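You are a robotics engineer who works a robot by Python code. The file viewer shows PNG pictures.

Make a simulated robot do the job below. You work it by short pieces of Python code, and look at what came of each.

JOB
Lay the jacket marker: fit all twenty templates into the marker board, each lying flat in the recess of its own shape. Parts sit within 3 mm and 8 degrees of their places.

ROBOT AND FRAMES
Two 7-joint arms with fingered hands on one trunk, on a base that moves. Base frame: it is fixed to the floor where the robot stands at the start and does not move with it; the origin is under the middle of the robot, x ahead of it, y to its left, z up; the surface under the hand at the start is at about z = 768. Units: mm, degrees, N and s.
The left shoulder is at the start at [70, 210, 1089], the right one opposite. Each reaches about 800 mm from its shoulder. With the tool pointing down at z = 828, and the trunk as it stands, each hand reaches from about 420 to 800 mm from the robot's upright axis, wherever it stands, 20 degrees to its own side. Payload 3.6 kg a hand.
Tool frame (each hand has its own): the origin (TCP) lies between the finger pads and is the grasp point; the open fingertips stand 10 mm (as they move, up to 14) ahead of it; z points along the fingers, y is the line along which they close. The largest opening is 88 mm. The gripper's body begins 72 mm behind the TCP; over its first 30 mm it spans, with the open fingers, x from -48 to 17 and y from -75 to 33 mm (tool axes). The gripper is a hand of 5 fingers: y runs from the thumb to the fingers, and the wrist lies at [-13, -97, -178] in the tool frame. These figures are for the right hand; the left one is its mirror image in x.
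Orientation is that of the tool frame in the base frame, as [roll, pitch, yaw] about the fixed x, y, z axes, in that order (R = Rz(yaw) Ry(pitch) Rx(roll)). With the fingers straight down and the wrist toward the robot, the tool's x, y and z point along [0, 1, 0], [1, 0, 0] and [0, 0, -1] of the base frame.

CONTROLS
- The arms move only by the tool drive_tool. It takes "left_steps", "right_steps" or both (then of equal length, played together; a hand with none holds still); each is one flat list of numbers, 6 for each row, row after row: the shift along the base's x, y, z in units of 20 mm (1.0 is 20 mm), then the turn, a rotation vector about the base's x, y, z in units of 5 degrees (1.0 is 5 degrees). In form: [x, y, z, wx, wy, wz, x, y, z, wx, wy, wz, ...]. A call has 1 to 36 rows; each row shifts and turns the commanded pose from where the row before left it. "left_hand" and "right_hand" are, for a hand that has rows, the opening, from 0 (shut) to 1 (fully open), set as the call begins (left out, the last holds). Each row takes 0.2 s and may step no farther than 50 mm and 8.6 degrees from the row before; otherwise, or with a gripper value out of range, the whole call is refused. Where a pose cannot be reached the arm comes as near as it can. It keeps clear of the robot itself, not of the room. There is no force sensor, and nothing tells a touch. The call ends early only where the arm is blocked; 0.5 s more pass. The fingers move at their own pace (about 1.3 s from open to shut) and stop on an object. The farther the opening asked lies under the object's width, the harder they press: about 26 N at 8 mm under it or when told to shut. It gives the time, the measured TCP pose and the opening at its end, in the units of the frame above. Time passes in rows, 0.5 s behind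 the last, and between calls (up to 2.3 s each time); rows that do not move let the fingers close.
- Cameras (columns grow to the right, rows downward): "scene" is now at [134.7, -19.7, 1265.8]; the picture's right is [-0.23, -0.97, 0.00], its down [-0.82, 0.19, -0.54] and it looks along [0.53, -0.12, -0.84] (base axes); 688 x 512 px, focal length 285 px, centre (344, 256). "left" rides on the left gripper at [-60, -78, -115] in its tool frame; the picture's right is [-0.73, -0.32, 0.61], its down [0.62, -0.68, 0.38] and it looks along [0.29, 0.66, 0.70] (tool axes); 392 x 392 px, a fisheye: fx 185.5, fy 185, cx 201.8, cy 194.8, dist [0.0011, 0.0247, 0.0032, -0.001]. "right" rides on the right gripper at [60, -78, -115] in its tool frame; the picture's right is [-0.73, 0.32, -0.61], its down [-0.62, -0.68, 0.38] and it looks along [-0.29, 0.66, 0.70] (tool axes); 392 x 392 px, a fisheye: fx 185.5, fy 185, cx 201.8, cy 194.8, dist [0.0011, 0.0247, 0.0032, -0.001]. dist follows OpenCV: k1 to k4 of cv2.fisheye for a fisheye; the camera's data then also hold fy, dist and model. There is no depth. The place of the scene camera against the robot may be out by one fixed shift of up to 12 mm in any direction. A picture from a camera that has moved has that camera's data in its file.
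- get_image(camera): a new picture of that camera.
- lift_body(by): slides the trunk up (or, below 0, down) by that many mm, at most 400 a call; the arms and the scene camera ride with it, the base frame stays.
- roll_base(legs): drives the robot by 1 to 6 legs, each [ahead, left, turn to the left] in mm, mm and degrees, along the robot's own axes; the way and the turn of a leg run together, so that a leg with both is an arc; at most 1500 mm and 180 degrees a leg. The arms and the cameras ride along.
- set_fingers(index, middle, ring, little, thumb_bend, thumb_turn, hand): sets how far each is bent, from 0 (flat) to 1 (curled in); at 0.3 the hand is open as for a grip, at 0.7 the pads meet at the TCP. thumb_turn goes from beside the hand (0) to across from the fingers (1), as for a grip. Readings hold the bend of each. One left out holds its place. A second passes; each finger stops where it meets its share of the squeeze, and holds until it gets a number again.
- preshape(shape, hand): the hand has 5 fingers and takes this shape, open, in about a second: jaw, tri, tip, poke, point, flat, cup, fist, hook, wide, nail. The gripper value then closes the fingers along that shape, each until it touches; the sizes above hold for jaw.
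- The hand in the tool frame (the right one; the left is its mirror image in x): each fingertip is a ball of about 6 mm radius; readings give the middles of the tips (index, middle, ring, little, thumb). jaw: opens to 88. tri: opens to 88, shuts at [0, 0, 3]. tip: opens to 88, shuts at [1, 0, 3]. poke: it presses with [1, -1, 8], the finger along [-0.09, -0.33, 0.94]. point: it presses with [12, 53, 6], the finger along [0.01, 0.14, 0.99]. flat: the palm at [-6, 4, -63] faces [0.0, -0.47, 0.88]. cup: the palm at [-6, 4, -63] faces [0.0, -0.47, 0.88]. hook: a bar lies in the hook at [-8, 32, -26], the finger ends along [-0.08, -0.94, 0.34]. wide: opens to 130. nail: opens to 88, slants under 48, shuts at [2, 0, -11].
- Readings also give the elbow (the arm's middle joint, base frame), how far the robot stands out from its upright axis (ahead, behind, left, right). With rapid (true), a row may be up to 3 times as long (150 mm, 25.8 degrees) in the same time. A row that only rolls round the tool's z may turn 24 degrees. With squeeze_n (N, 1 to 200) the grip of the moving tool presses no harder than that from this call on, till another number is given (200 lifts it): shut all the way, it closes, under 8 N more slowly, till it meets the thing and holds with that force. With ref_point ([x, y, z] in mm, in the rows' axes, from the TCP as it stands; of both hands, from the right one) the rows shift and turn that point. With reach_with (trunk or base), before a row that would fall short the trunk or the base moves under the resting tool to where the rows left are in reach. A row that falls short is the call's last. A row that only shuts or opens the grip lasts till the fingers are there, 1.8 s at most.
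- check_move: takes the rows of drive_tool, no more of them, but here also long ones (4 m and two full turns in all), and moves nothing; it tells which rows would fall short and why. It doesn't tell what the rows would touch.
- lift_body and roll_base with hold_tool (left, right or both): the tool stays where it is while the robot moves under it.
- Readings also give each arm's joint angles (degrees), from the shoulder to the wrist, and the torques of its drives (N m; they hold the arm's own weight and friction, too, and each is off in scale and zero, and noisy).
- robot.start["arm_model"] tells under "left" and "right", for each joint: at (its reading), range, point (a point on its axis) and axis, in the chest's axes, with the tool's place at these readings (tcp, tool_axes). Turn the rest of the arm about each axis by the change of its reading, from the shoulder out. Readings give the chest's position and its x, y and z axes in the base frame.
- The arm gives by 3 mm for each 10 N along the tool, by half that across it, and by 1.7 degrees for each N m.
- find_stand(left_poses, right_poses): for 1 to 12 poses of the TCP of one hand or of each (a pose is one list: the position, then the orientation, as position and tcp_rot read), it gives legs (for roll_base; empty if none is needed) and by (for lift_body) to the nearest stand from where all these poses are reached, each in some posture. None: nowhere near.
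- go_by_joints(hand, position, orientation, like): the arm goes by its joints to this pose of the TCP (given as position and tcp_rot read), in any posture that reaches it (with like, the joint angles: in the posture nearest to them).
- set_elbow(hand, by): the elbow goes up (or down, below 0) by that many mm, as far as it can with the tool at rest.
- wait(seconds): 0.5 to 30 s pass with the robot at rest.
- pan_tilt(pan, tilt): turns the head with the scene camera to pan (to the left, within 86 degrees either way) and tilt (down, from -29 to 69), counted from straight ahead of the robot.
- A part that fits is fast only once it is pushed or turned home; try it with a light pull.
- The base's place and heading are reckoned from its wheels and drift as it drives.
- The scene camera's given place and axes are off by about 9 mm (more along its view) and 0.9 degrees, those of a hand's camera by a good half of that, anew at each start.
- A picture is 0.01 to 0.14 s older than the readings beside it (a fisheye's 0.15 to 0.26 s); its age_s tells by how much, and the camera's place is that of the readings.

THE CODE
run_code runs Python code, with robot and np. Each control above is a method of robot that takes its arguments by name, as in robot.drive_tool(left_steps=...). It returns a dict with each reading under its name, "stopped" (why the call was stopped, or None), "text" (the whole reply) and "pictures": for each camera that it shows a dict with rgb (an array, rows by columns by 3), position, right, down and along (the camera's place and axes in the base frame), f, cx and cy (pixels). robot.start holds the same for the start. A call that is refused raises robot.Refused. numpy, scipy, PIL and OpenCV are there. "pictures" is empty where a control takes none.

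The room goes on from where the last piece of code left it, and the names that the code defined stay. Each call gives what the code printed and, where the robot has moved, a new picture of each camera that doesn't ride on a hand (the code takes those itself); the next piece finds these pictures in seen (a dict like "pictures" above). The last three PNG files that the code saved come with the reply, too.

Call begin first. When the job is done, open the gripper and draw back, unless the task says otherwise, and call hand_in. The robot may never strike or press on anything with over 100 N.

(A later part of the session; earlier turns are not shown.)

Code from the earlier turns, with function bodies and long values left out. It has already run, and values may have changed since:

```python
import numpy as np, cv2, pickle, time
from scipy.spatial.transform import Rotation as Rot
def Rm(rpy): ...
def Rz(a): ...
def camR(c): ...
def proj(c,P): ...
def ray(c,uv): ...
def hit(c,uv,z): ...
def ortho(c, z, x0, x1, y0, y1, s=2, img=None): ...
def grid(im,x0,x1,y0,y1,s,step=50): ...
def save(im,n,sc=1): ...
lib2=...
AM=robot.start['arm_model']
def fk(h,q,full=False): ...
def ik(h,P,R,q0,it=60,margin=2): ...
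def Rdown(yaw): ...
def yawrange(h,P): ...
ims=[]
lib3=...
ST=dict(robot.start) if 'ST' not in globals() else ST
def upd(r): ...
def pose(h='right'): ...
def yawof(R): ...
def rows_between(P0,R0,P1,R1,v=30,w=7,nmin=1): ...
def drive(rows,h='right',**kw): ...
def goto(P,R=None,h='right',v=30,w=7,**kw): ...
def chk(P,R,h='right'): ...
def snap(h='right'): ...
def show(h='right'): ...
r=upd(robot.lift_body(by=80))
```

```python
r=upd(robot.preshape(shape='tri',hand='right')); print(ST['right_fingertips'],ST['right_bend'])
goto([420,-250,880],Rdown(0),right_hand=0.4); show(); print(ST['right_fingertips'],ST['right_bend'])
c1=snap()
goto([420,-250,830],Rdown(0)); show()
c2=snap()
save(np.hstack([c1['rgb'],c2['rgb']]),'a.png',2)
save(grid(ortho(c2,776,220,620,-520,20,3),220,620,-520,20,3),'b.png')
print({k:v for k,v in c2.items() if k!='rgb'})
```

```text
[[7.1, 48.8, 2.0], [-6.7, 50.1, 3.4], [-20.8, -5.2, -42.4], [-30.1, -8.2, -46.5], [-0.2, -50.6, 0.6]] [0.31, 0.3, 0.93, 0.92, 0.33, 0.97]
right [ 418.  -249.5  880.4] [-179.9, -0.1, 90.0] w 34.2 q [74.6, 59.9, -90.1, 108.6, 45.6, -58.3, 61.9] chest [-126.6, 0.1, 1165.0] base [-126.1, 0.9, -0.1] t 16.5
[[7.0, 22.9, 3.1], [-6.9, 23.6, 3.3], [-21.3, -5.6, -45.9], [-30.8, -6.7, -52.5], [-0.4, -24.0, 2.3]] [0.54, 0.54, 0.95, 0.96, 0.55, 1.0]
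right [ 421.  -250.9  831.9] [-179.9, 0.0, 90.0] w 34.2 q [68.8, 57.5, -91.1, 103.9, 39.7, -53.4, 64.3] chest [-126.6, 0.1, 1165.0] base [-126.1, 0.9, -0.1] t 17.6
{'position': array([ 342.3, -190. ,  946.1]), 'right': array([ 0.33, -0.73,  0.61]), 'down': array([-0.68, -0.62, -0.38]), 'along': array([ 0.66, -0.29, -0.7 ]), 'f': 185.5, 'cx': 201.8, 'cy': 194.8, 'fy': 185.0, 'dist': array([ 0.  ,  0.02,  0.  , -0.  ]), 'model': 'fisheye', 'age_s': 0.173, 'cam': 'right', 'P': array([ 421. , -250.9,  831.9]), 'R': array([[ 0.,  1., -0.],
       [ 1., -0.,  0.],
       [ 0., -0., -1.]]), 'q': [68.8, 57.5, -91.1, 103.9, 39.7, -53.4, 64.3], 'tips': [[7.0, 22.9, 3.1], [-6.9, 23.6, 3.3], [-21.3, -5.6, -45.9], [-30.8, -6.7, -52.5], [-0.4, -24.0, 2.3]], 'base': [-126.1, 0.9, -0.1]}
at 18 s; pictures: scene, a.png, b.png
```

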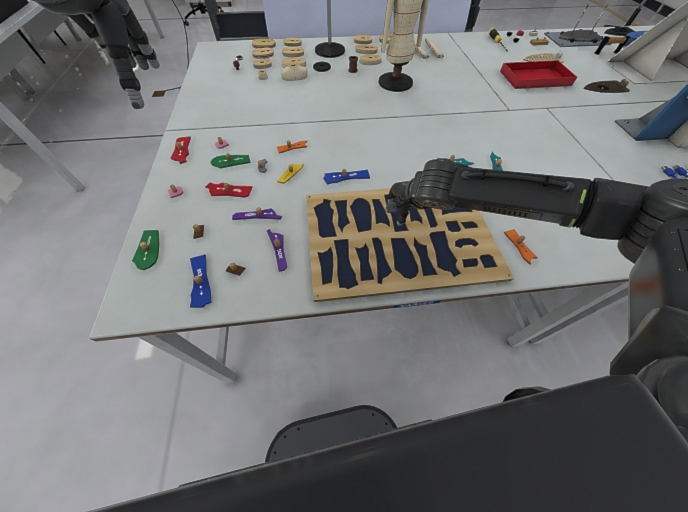

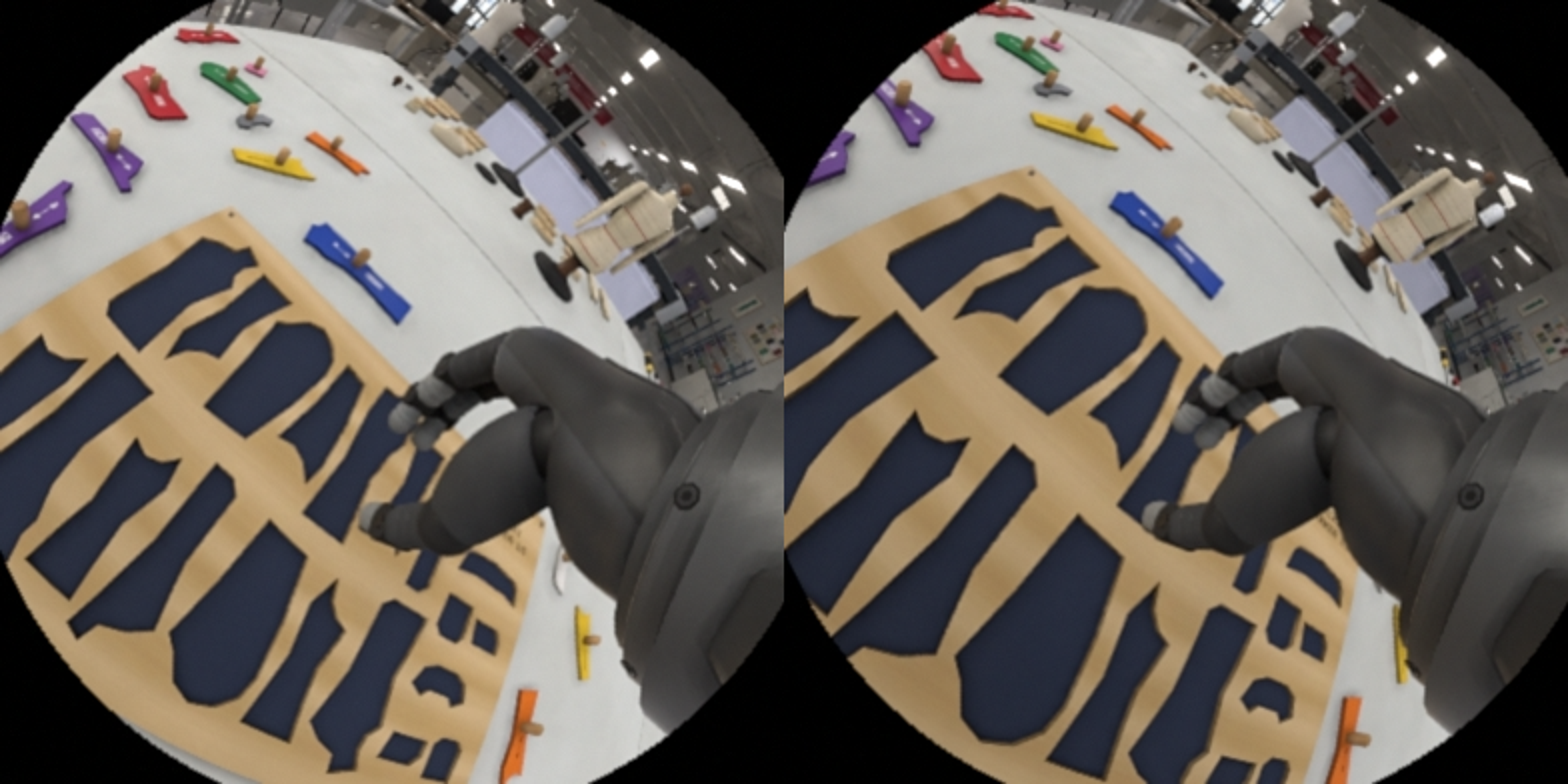

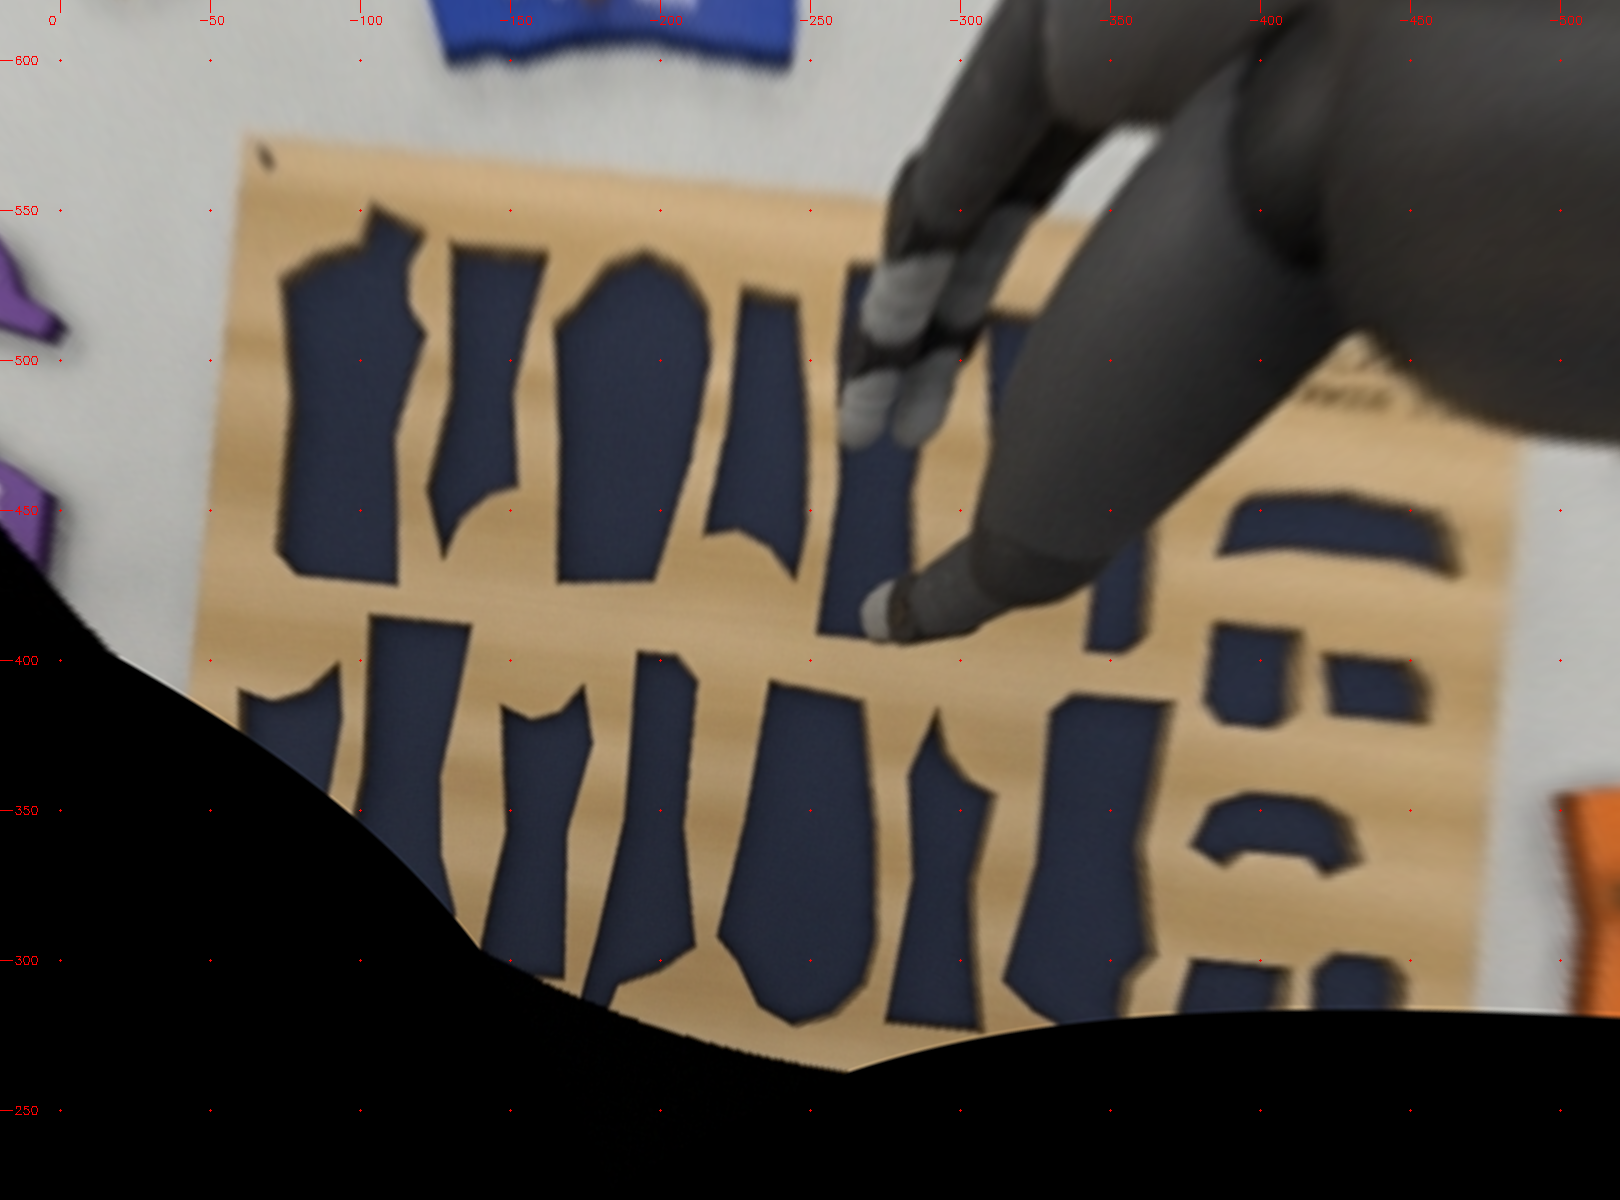

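```python
for i in range(3):
    upd(robot.wait(seconds=0.5)); show()
drive([[0]*6]); show()
drive([[0]*6]); show()
drive([[0.05,0,0,0,0,0]]); show()
drive([[0.05,0,0,0,0,0]]); show()
drive([[0.05,0,0,0,0,0]]); show()
drive([[-0.05,0,0,0,0,0]]); show()
drive([[-0.05,0,0,0,0,0]]); show()
drive([[-0.05,0,0,0,0,0]]); show()
drive([[0,0,0.05,0,0,0]]); show()
drive([[0,0,0.05,0,0,0]]); show()
drive([[0,0,0.05,0,0,0]]); show()
drive([[0,0,-0.05,0,0,0]]); show()
drive([[0,0,-0.05,0,0,0]]); show()
drive([[0,0,-0.05,0,0,0]]); show()
```

```text
right [ 421.1 -250.8  831.7] [-179.9, 0.0, 90.0] w 34.2 q [68.8, 57.5, -91.1, 103.9, 39.7, -53.4, 64.4] chest [-126.5, 0.2, 1165.0] base [-126.1, 0.9, -0.1] t 18.1
right [ 421.1 -250.8  831.8] [-179.9, 0.0, 90.0] w 34.2 q [68.8, 57.5, -91.1, 103.9, 39.7, -53.4, 64.4] chest [-126.5, 0.2, 1165.0] base [-126.1, 0.9, -0.1] t 18.6
right [ 421.1 -250.9  831.8] [-179.9, 0.0, 90.0] w 34.2 q [68.8, 57.5, -91.1, 103.9, 39.7, -53.4, 64.4] chest [-126.5, 0.2, 1165.0] base [-126.1, 0.9, -0.1] t 19.1
right [ 421.1 -250.9  831.8] [-179.9, 0.0, 90.0] w 34.2 q [68.8, 57.5, -91.1, 103.9, 39.7, -53.4, 64.4] chest [-126.5, 0.2, 1165.0] base [-126.1, 0.9, -0.1] t 19.3
right [ 421.1 -250.8  831.8] [-179.9, 0.0, 90.0] w 34.2 q [68.8, 57.5, -91.1, 103.9, 39.7, -53.4, 64.4] chest [-126.5, 0.2, 1165.0] base [-126.1, 0.9, -0.1] t 19.6
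right [ 421.6 -250.8  831.8] [-179.9, -0.1, 90.0] w 34.2 q [68.8, 57.5, -91.0, 103.7, 39.8, -53.3, 64.2] chest [-126.5, 0.2, 1165.0] base [-126.1, 0.9, -0.1] t 20.2
right [ 422.5 -251.3  832.7] [-179.9, -0.1, 90.0] w 34.2 q [68.9, 57.3, -91.0, 103.4, 40.0, -53.3, 64.1] chest [-126.5, 0.2, 1165.0] base [-126.1, 0.9, -0.1] t 20.6
right [ 424.  -248.9  831.5] [-179.9, -0.1, 90.0] w 34.2 q [68.8, 57.0, -91.0, 103.0, 40.0, -53.3, 64.0] chest [-126.4, 0.2, 1165.0] base [-126.1, 0.9, -0.1] t 21.3
right [ 423.4 -248.1  831.5] [-179.9, 0.0, 90.0] w 34.2 q [68.8, 57.1, -91.0, 103.3, 39.9, -53.3, 64.1] chest [-126.5, 0.2, 1165.0] base [-126.1, 0.9, -0.1] t 21.8
right [ 421.1 -250.2  830.9] [-179.9, -0.1, 90.0] w 34.2 q [68.7, 57.4, -91.0, 103.7, 39.7, -53.3, 64.3] chest [-126.5, 0.1, 1165.0] base [-126.1, 0.9, -0.1] t 22.4
right [ 420.1 -250.1  830.8] [-179.9, -0.1, 90.0] w 34.2 q [68.5, 57.5, -91.0, 103.9, 39.5, -53.4, 64.5] chest [-126.6, 0.1, 1165.0] base [-126.1, 0.9, -0.1] t 23.2
right [ 420.3 -250.2  832. ] [-179.9, 0.0, 90.0] w 34.2 q [68.7, 57.6, -90.9, 104.0, 39.7, -53.5, 64.3] chest [-126.5, 0.2, 1165.0] base [-126.1, 0.9, -0.1] t 23.8
right [ 421.4 -249.5  832.7] [-179.9, 0.0, 90.0] w 34.2 q [68.8, 57.5, -90.8, 104.1, 39.8, -53.7, 64.3] chest [-126.5, 0.2, 1165.0] base [-126.1, 0.9, -0.1] t 24.5
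right [ 421.4 -250.   832.6] [-179.9, -0.1, 90.0] w 34.2 q [68.8, 57.6, -90.8, 104.0, 39.8, -53.6, 64.2] chest [-126.5, 0.1, 1165.0] base [-126.1, 0.9, -0.1] t 24.9
right [ 419.8 -249.5  831.6] [-179.9, 0.0, 90.0] w 34.2 q [68.7, 57.6, -90.8, 104.0, 39.8, -53.6, 64.2] chest [-126.5, 0.2, 1165.0] base [-126.1, 0.9, -0.1] t 25.5
right [ 420.6 -249.3  831.6] [-179.9, -0.1, 90.0] w 34.2 q [68.6, 57.4, -90.8, 103.9, 39.7, -53.5, 64.3] chest [-126.5, 0.2, 1165.0] base [-126.1, 0.9, -0.1] t 26.0
right [ 420.7 -249.2  831.3] [-179.9, 0.0, 90.0] w 34.2 q [68.6, 57.4, -90.8, 103.8, 39.6, -53.5, 64.3] chest [-126.5, 0.2, 1165.0] base [-126.1, 0.9, -0.1] t 26.2
at 26 s; pictures: scene
```

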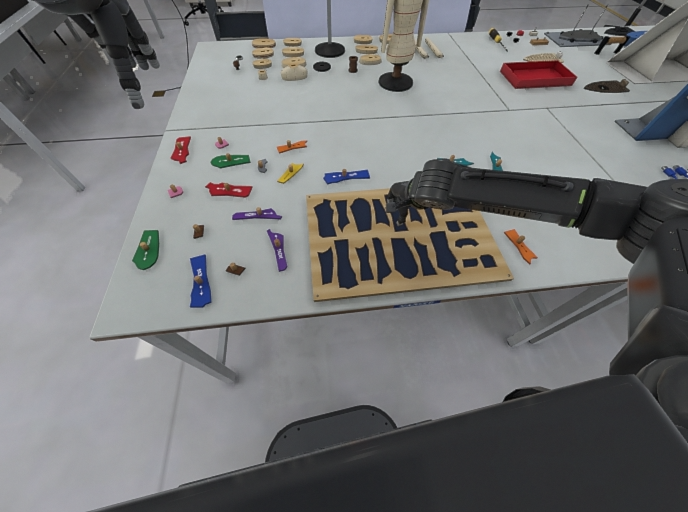

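```python
lib4 = r'''
def goto(P,R=None,h='right',v=30,w=7,settle=1,nmin=1,**kw):
    P0,R0=CMD[h]
    if R is None: R=R0
    P=np.array(P,float)
    rows=rows_between(P0,R0,P,R,v,w,nmin)+[[0]*6]*settle
    r=drive(rows,h,**kw)
    CMD[h]=(P,R)
    Pm,Rm_=pose(h); e=np.linalg.norm(Pm-P); ea=Rot.from_matrix(Rm_@R.T).magnitude()*57.3
    if r.get('stopped') or e>5 or ea>2:
        print('!! off by',Pm-P,ea); print(r['text'][:400])
        if r.get('stopped') or e>10 or ea>3: CMD[h]=(Pm,Rm_); raise RuntimeError('move fell short')
    return r
def snap(h='right'):
    c=dict(robot.get_image(camera=h)['pictures'][h]); c['cam']=h
    if h!='scene':
        c['P'],c['R']=pose(h); c['q']=ST[h+'_joint angles']; c['tips']=ST[h+'_fingertips']; c['Pc'],c['Rc']=CMD[h]
    c['base']=ST['robot x, y, heading']; c['chest']=ST['chest position']
    return c
'''
open('lib4.py','w').write(lib4); exec(lib4)
CMD={'right':(np.array([420.7,-249.8,831.1]),Rdown(0)),'left':pose('left')}
CAL=[]
pl=[(330,-130,0),(330,-260,0),(330,-390,0),(330,-480,0),(440,-480,0),(440,-390,0),(440,-260,0),(440,-130,0),(540,-130,0),(540,-260,0),(540,-390,0),(540,-480,0)]
for x,y,a in pl:
    goto([x,y,835],Rdown(a),settle=2); CAL.append(snap()); print(CAL[-1]['P']-CAL[-1]['Pc'],ST['right_tcp_rot'],ST['chest position'],ST['time'])
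save(np.vstack([np.hstack([c['rgb'] for c in CAL[i:i+4]]) for i in (0,4,8)]),'a.png')
```

```text
[0.8 0.9 0. ] [-179.9, 0.0, 90.0] [-126.9, -0.3, 1167.3] 28.0
[ 2.1 -0.3 -1.4] [-179.9, -0.1, 90.0] [-126.8, 0.1, 1170.1] 29.5
[ 1.3 -0.2 -0.6] [-179.9, -0.1, 90.0] [-127.0, -0.3, 1170.1] 31.1
[-0.3 -0.7 -0.3] [-179.8, -0.2, 90.0] [-127.0, -0.8, 1169.1] 32.3
[-0.6 -0.6 -1.3] [-179.8, -0.1, 89.9] [-126.9, -0.3, 1168.3] 33.8
[ 1.  -2.4 -0.2] [-180.0, 0.0, 89.9] [-126.3, -0.1, 1170.3] 35.0
[-0.1  1.3 -1.6] [-180.0, 0.0, 90.0] [-126.2, -0.8, 1169.2] 36.7
[-1.2  1.3 -2.3] [-179.9, 0.0, 90.0] [-126.1, 0.7, 1168.7] 38.2
[-1.9  0.4 -0.9] [179.9, 0.1, 90.0] [-125.6, 1.3, 1167.4] 39.6
[-0.1  1.2 -0.4] [179.9, 0.1, 90.0] [-127.1, -0.3, 1171.0] 41.2
[ 0.6 -0.1  0.6] [179.9, 0.1, 90.1] [-127.2, -0.8, 1171.0] 42.7
[-2.6 -3.   1.3] [179.9, 0.2, 90.0] [-126.5, -1.2, 1171.1] 45.0
at 45 s; pictures: scene, a.png
```

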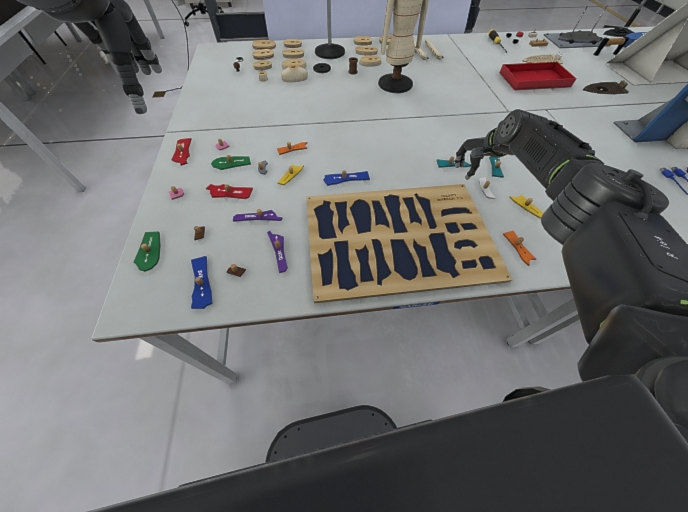

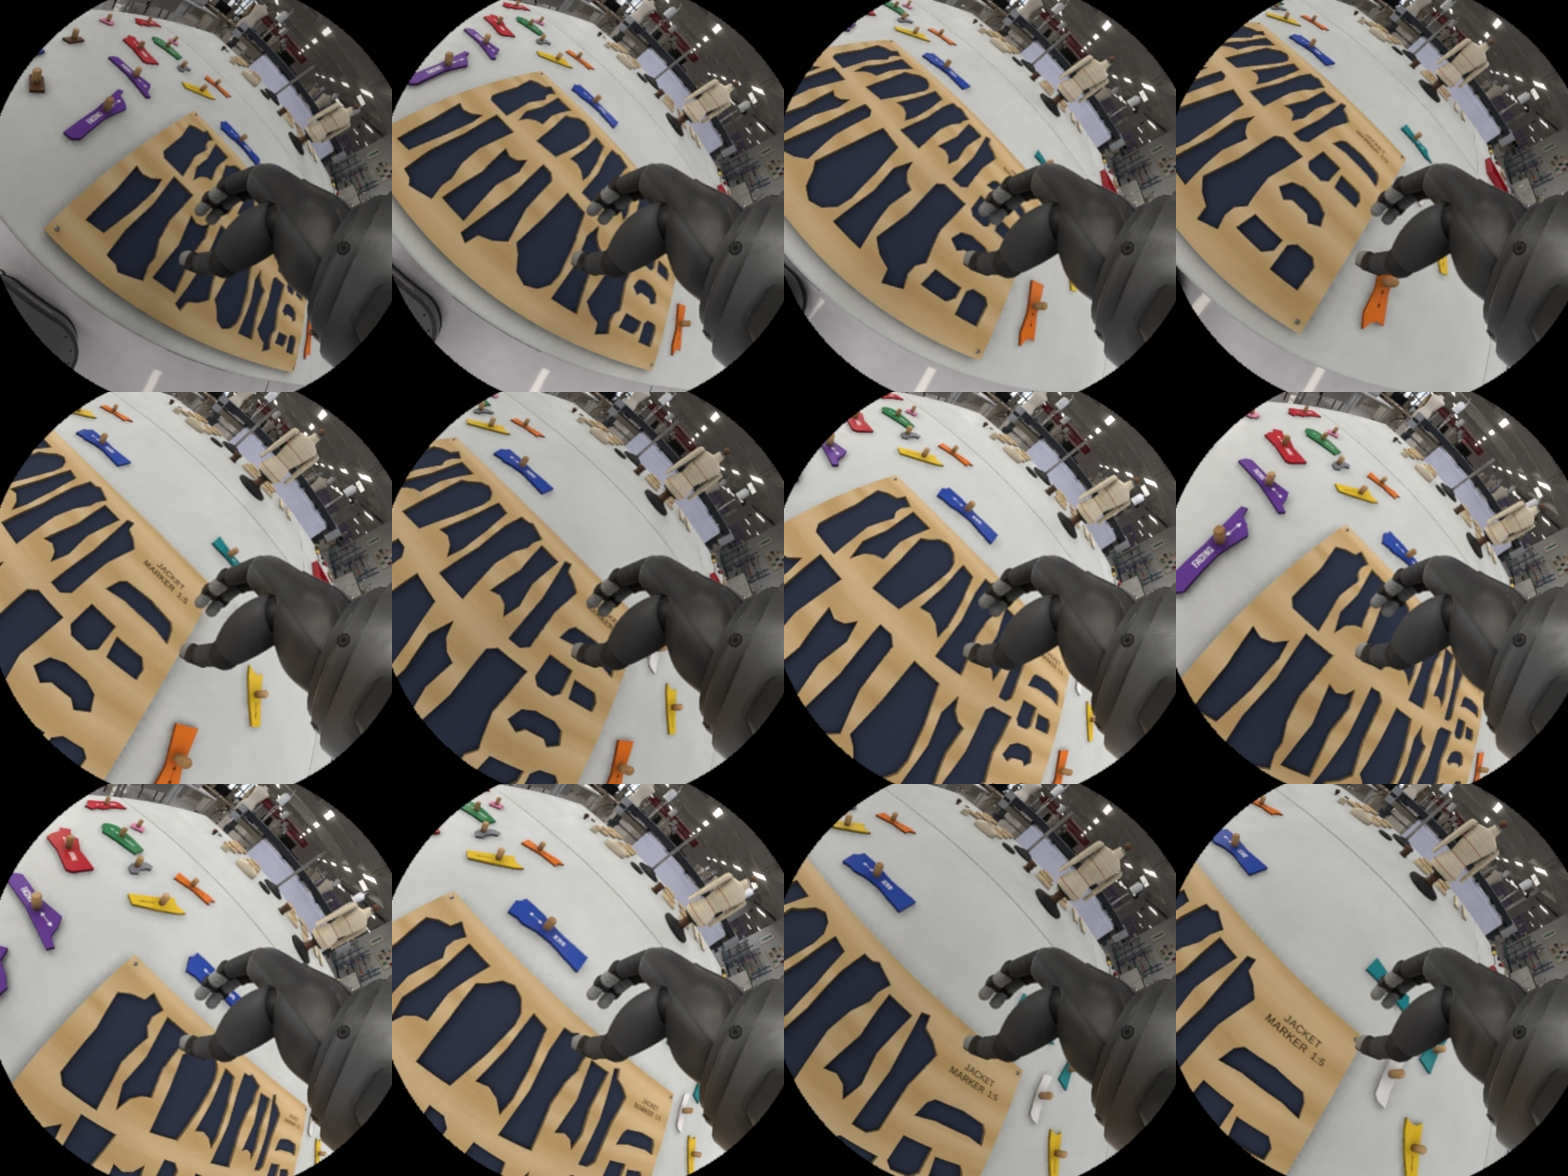

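```python
def tilt(rx,ry,yaw): return Rot.from_rotvec([rx,ry,0],degrees=True).as_matrix()@Rdown(yaw)
pl=[(450,-350,860,-50,0,0),(400,-250,835,-60,0,0),(330,-330,835,-60,0,0),(330,-200,835,-40,0,0),(420,-150,835,-30,0,0),
    (450,-150,835,45,0,0),(450,-300,835,45,0,0),(330,-330,835,50,0,0),(330,-180,835,60,0,0),
    (330,-120,835,100,0,0),(330,-280,835,110,0,0),(420,-330,835,100,0,0),(430,-180,835,100,0,0),(350,-230,835,135,0,0),
    (400,-250,900,70,0,0),(400,-250,870,20,20,0),(400,-250,870,20,-20,0),(400,-250,870,20,0,20),(400,-250,870,20,0,-20),(420,-260,870,10,-15,25),(400,-280,950,10,-15,25),(400,-250,950,0,0,0)]
for x,y,z,a,rx,ry in pl:
    P0,R0=CMD['right']; t=robot.check_move(right_steps=[float(v) for row in rows_between(P0,R0,[x,y,z],tilt(rx,ry,a),200,30) for v in row])['text']
    if not t.startswith('every row'): print('skip',(x,y,z,a,rx,ry),t[:200]); continue
    goto([x,y,z],tilt(rx,ry,a),settle=2); CAL.append(snap()); print(CAL[-1]['P']-CAL[-1]['Pc'],ST['right_tcp_rot'],ST['right_joint angles'],ST['time'])
n=len(CAL); ims=[c['rgb'] for c in CAL[12:]]; ims+= [ims[0]*0]*(-len(ims)%6)
save(np.vstack([np.hstack(ims[i:i+6]) for i in range(0,len(ims),6)]),'a.png',0.7)
pickle.dump(CAL,open('cal.pkl','wb'))
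```

```text
[ 0.3  0.2 -0.1] [179.9, 0.3, 39.9] [74.4, 53.1, -91.3, 91.0, 42.1, -79.0, 97.6] 47.9
[-0.2 -0.2 -3. ] [-179.8, 0.2, 30.0] [92.9, 37.2, -124.2, 99.8, 55.8, -81.3, 134.1] 49.3
[ 0.9  0.6 -0.6] [-179.8, 0.3, 30.1] [101.3, 54.3, -135.5, 116.1, 47.9, -78.5, 135.4] 50.8
[-0.1 -0.8 -2.3] [-180.0, 0.1, 49.9] [97.2, 37.8, -131.1, 120.0, 44.9, -80.5, 136.5] 52.6
[-0.4 -1.5 -2.4] [179.9, 0.1, 59.9] [94.8, 27.6, -126.3, 100.2, 49.0, -69.8, 120.5] 54.9
[-0.3 -0.2 -2. ] [180.0, 0.3, 135.0] [91.8, 39.7, -122.6, 87.0, 91.3, -21.7, 2.6] 58.6
[-1.5 -1.8 -0.1] [180.0, 0.3, 135.0] [80.7, 56.8, -105.5, 78.2, 114.0, -33.7, -39.4] 60.3
[ 1.3 -1.4  0. ] [179.9, 0.3, 139.9] [79.3, 77.7, -107.1, 102.1, 107.6, -31.4, -41.9] 62.0
[-2.7 -2.  -0.4] [179.9, 0.1, 149.9] [85.3, 61.1, -113.9, 111.6, 84.1, -28.1, -11.4] 63.7
[-0.5 -0.2 -0.8] [179.9, 0.1, -169.8] [79.9, 46.1, -104.7, 96.0, 116.6, -48.1, -67.4] 65.8
[-0.2 -0.3  1.4] [179.5, 0.1, -160.1] [76.0, 59.1, -98.4, 83.1, 125.0, -69.9, -99.3] 67.5
[ 1.3  0.4 -1. ] [179.7, 0.2, -169.8] [76.3, 45.0, -97.2, 47.6, 132.0, -79.2, -107.9] 68.9
[-0.8  0.  -0.9] [180.0, 0.1, -169.8] [77.4, 36.6, -98.4, 62.2, 127.7, -65.1, -88.9] 70.7
[-0.1 -2.6  0.4] [179.8, 0.1, -135.0] [84.0, 43.3, -110.3, 73.3, 129.4, -78.7, -116.6] 72.5
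[-0.5 -0.6 -0.7] [-179.9, 0.2, 160.0] [97.3, 58.2, -116.7, 89.9, 127.4, -44.4, -59.1] 75.0
[ 0.4 -1.5 -0.9] [173.0, -18.8, 111.2] [103.8, 63.3, -134.9, 102.0, 103.2, -10.0, 10.3] 77.6
[-0.5 -0.4 -1.8] [-173.1, 18.9, 111.4] [99.0, 52.5, -122.4, 111.3, 46.2, -55.9, 52.1] 79.5
[-0.5 -0.7 -1.8] [-161.2, -6.9, 108.9] [97.1, 53.1, -117.6, 92.8, 93.7, -48.5, 20.1] 81.2
[-0.6 -0.5 -2. ] [161.2, 6.6, 108.8] [81.4, 69.3, -110.0, 117.7, 9.8, -35.1, 74.1] 83.0
[-1.7 -0.5 -1.1] [-152.4, 10.3, 102.4] [98.0, 41.9, -118.0, 86.4, 82.8, -65.2, 34.2] 85.1
[-0.8  1.3 -3. ] [-152.5, 10.4, 102.6] [105.9, 49.2, -115.1, 94.4, 85.2, -73.5, 32.2] 86.2
[ 1.1 -0.7 -2.4] [179.9, 0.3, 90.2] [104.5, 61.9, -114.4, 116.1, 55.9, -57.4, 66.6] 87.8
at 88 s; pictures: scene, a.png
```

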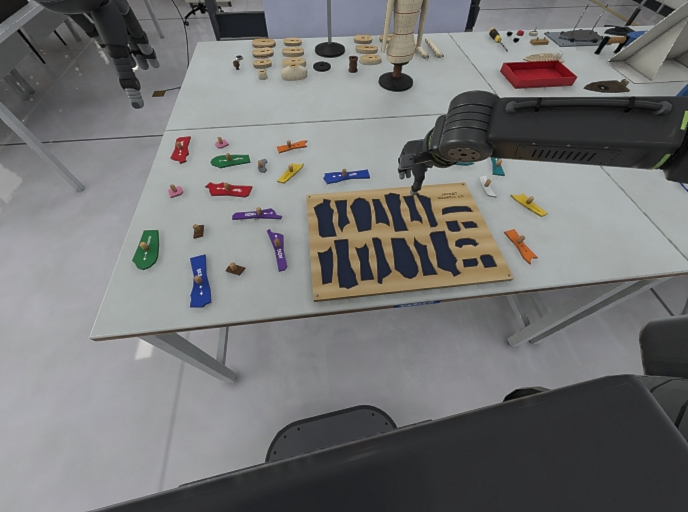

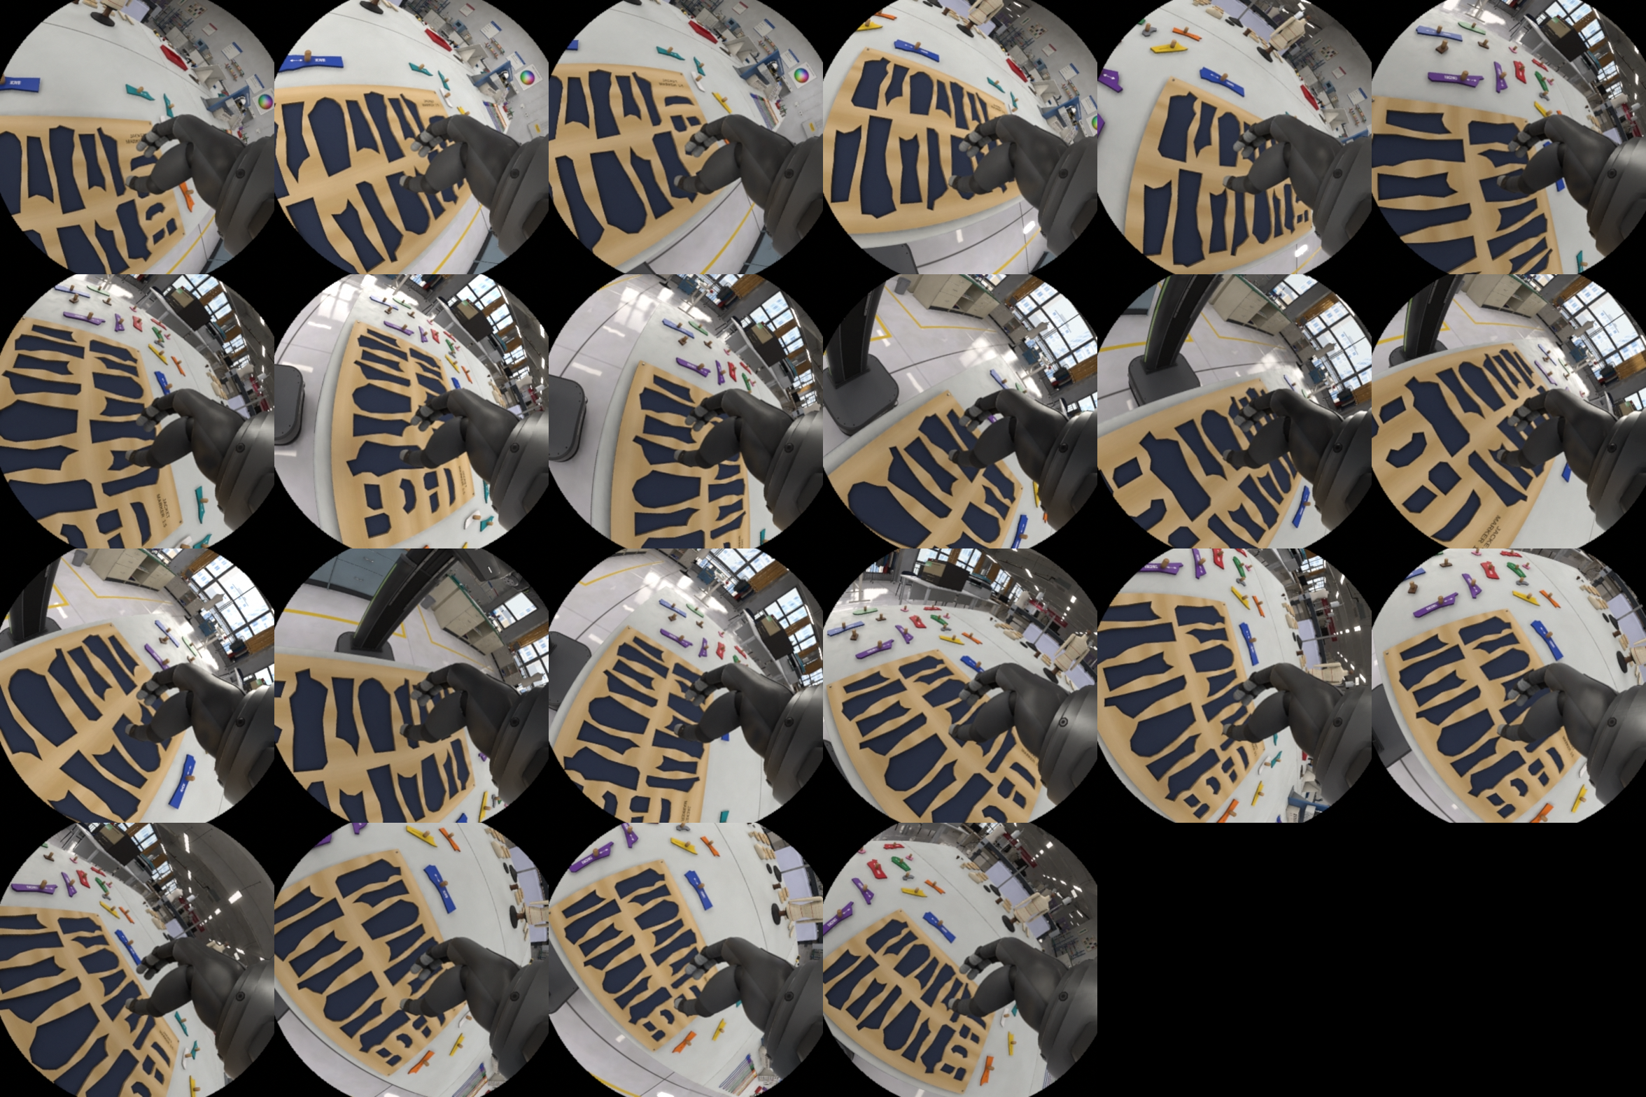

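```python
stack=np.array([c['rgb'] for c in CAL]).astype(np.float32)
sat=(stack.max(-1)-stack.min(-1)); 
mx=np.percentile(stack.max(-1),90,axis=0); ms=np.percentile(sat,90,axis=0)
hm=((ms<22))
hm=cv2.morphologyEx(hm.astype(np.uint8),cv2.MORPH_OPEN,np.ones((3,3),np.uint8))
a=np.hstack([np.median(stack,0),np.repeat(hm[...,None]*255,3,-1)]); save(a,'a.png',2)
save(CAL[5]['rgb'][180:392,20:260],'b.png',6)
save(grid(ortho(CAL[-2],776,200,620,-520,20,3),200,620,-520,20,3),'c.png')
```

```text
at 88 s; pictures: a.png, b.png, c.png
```

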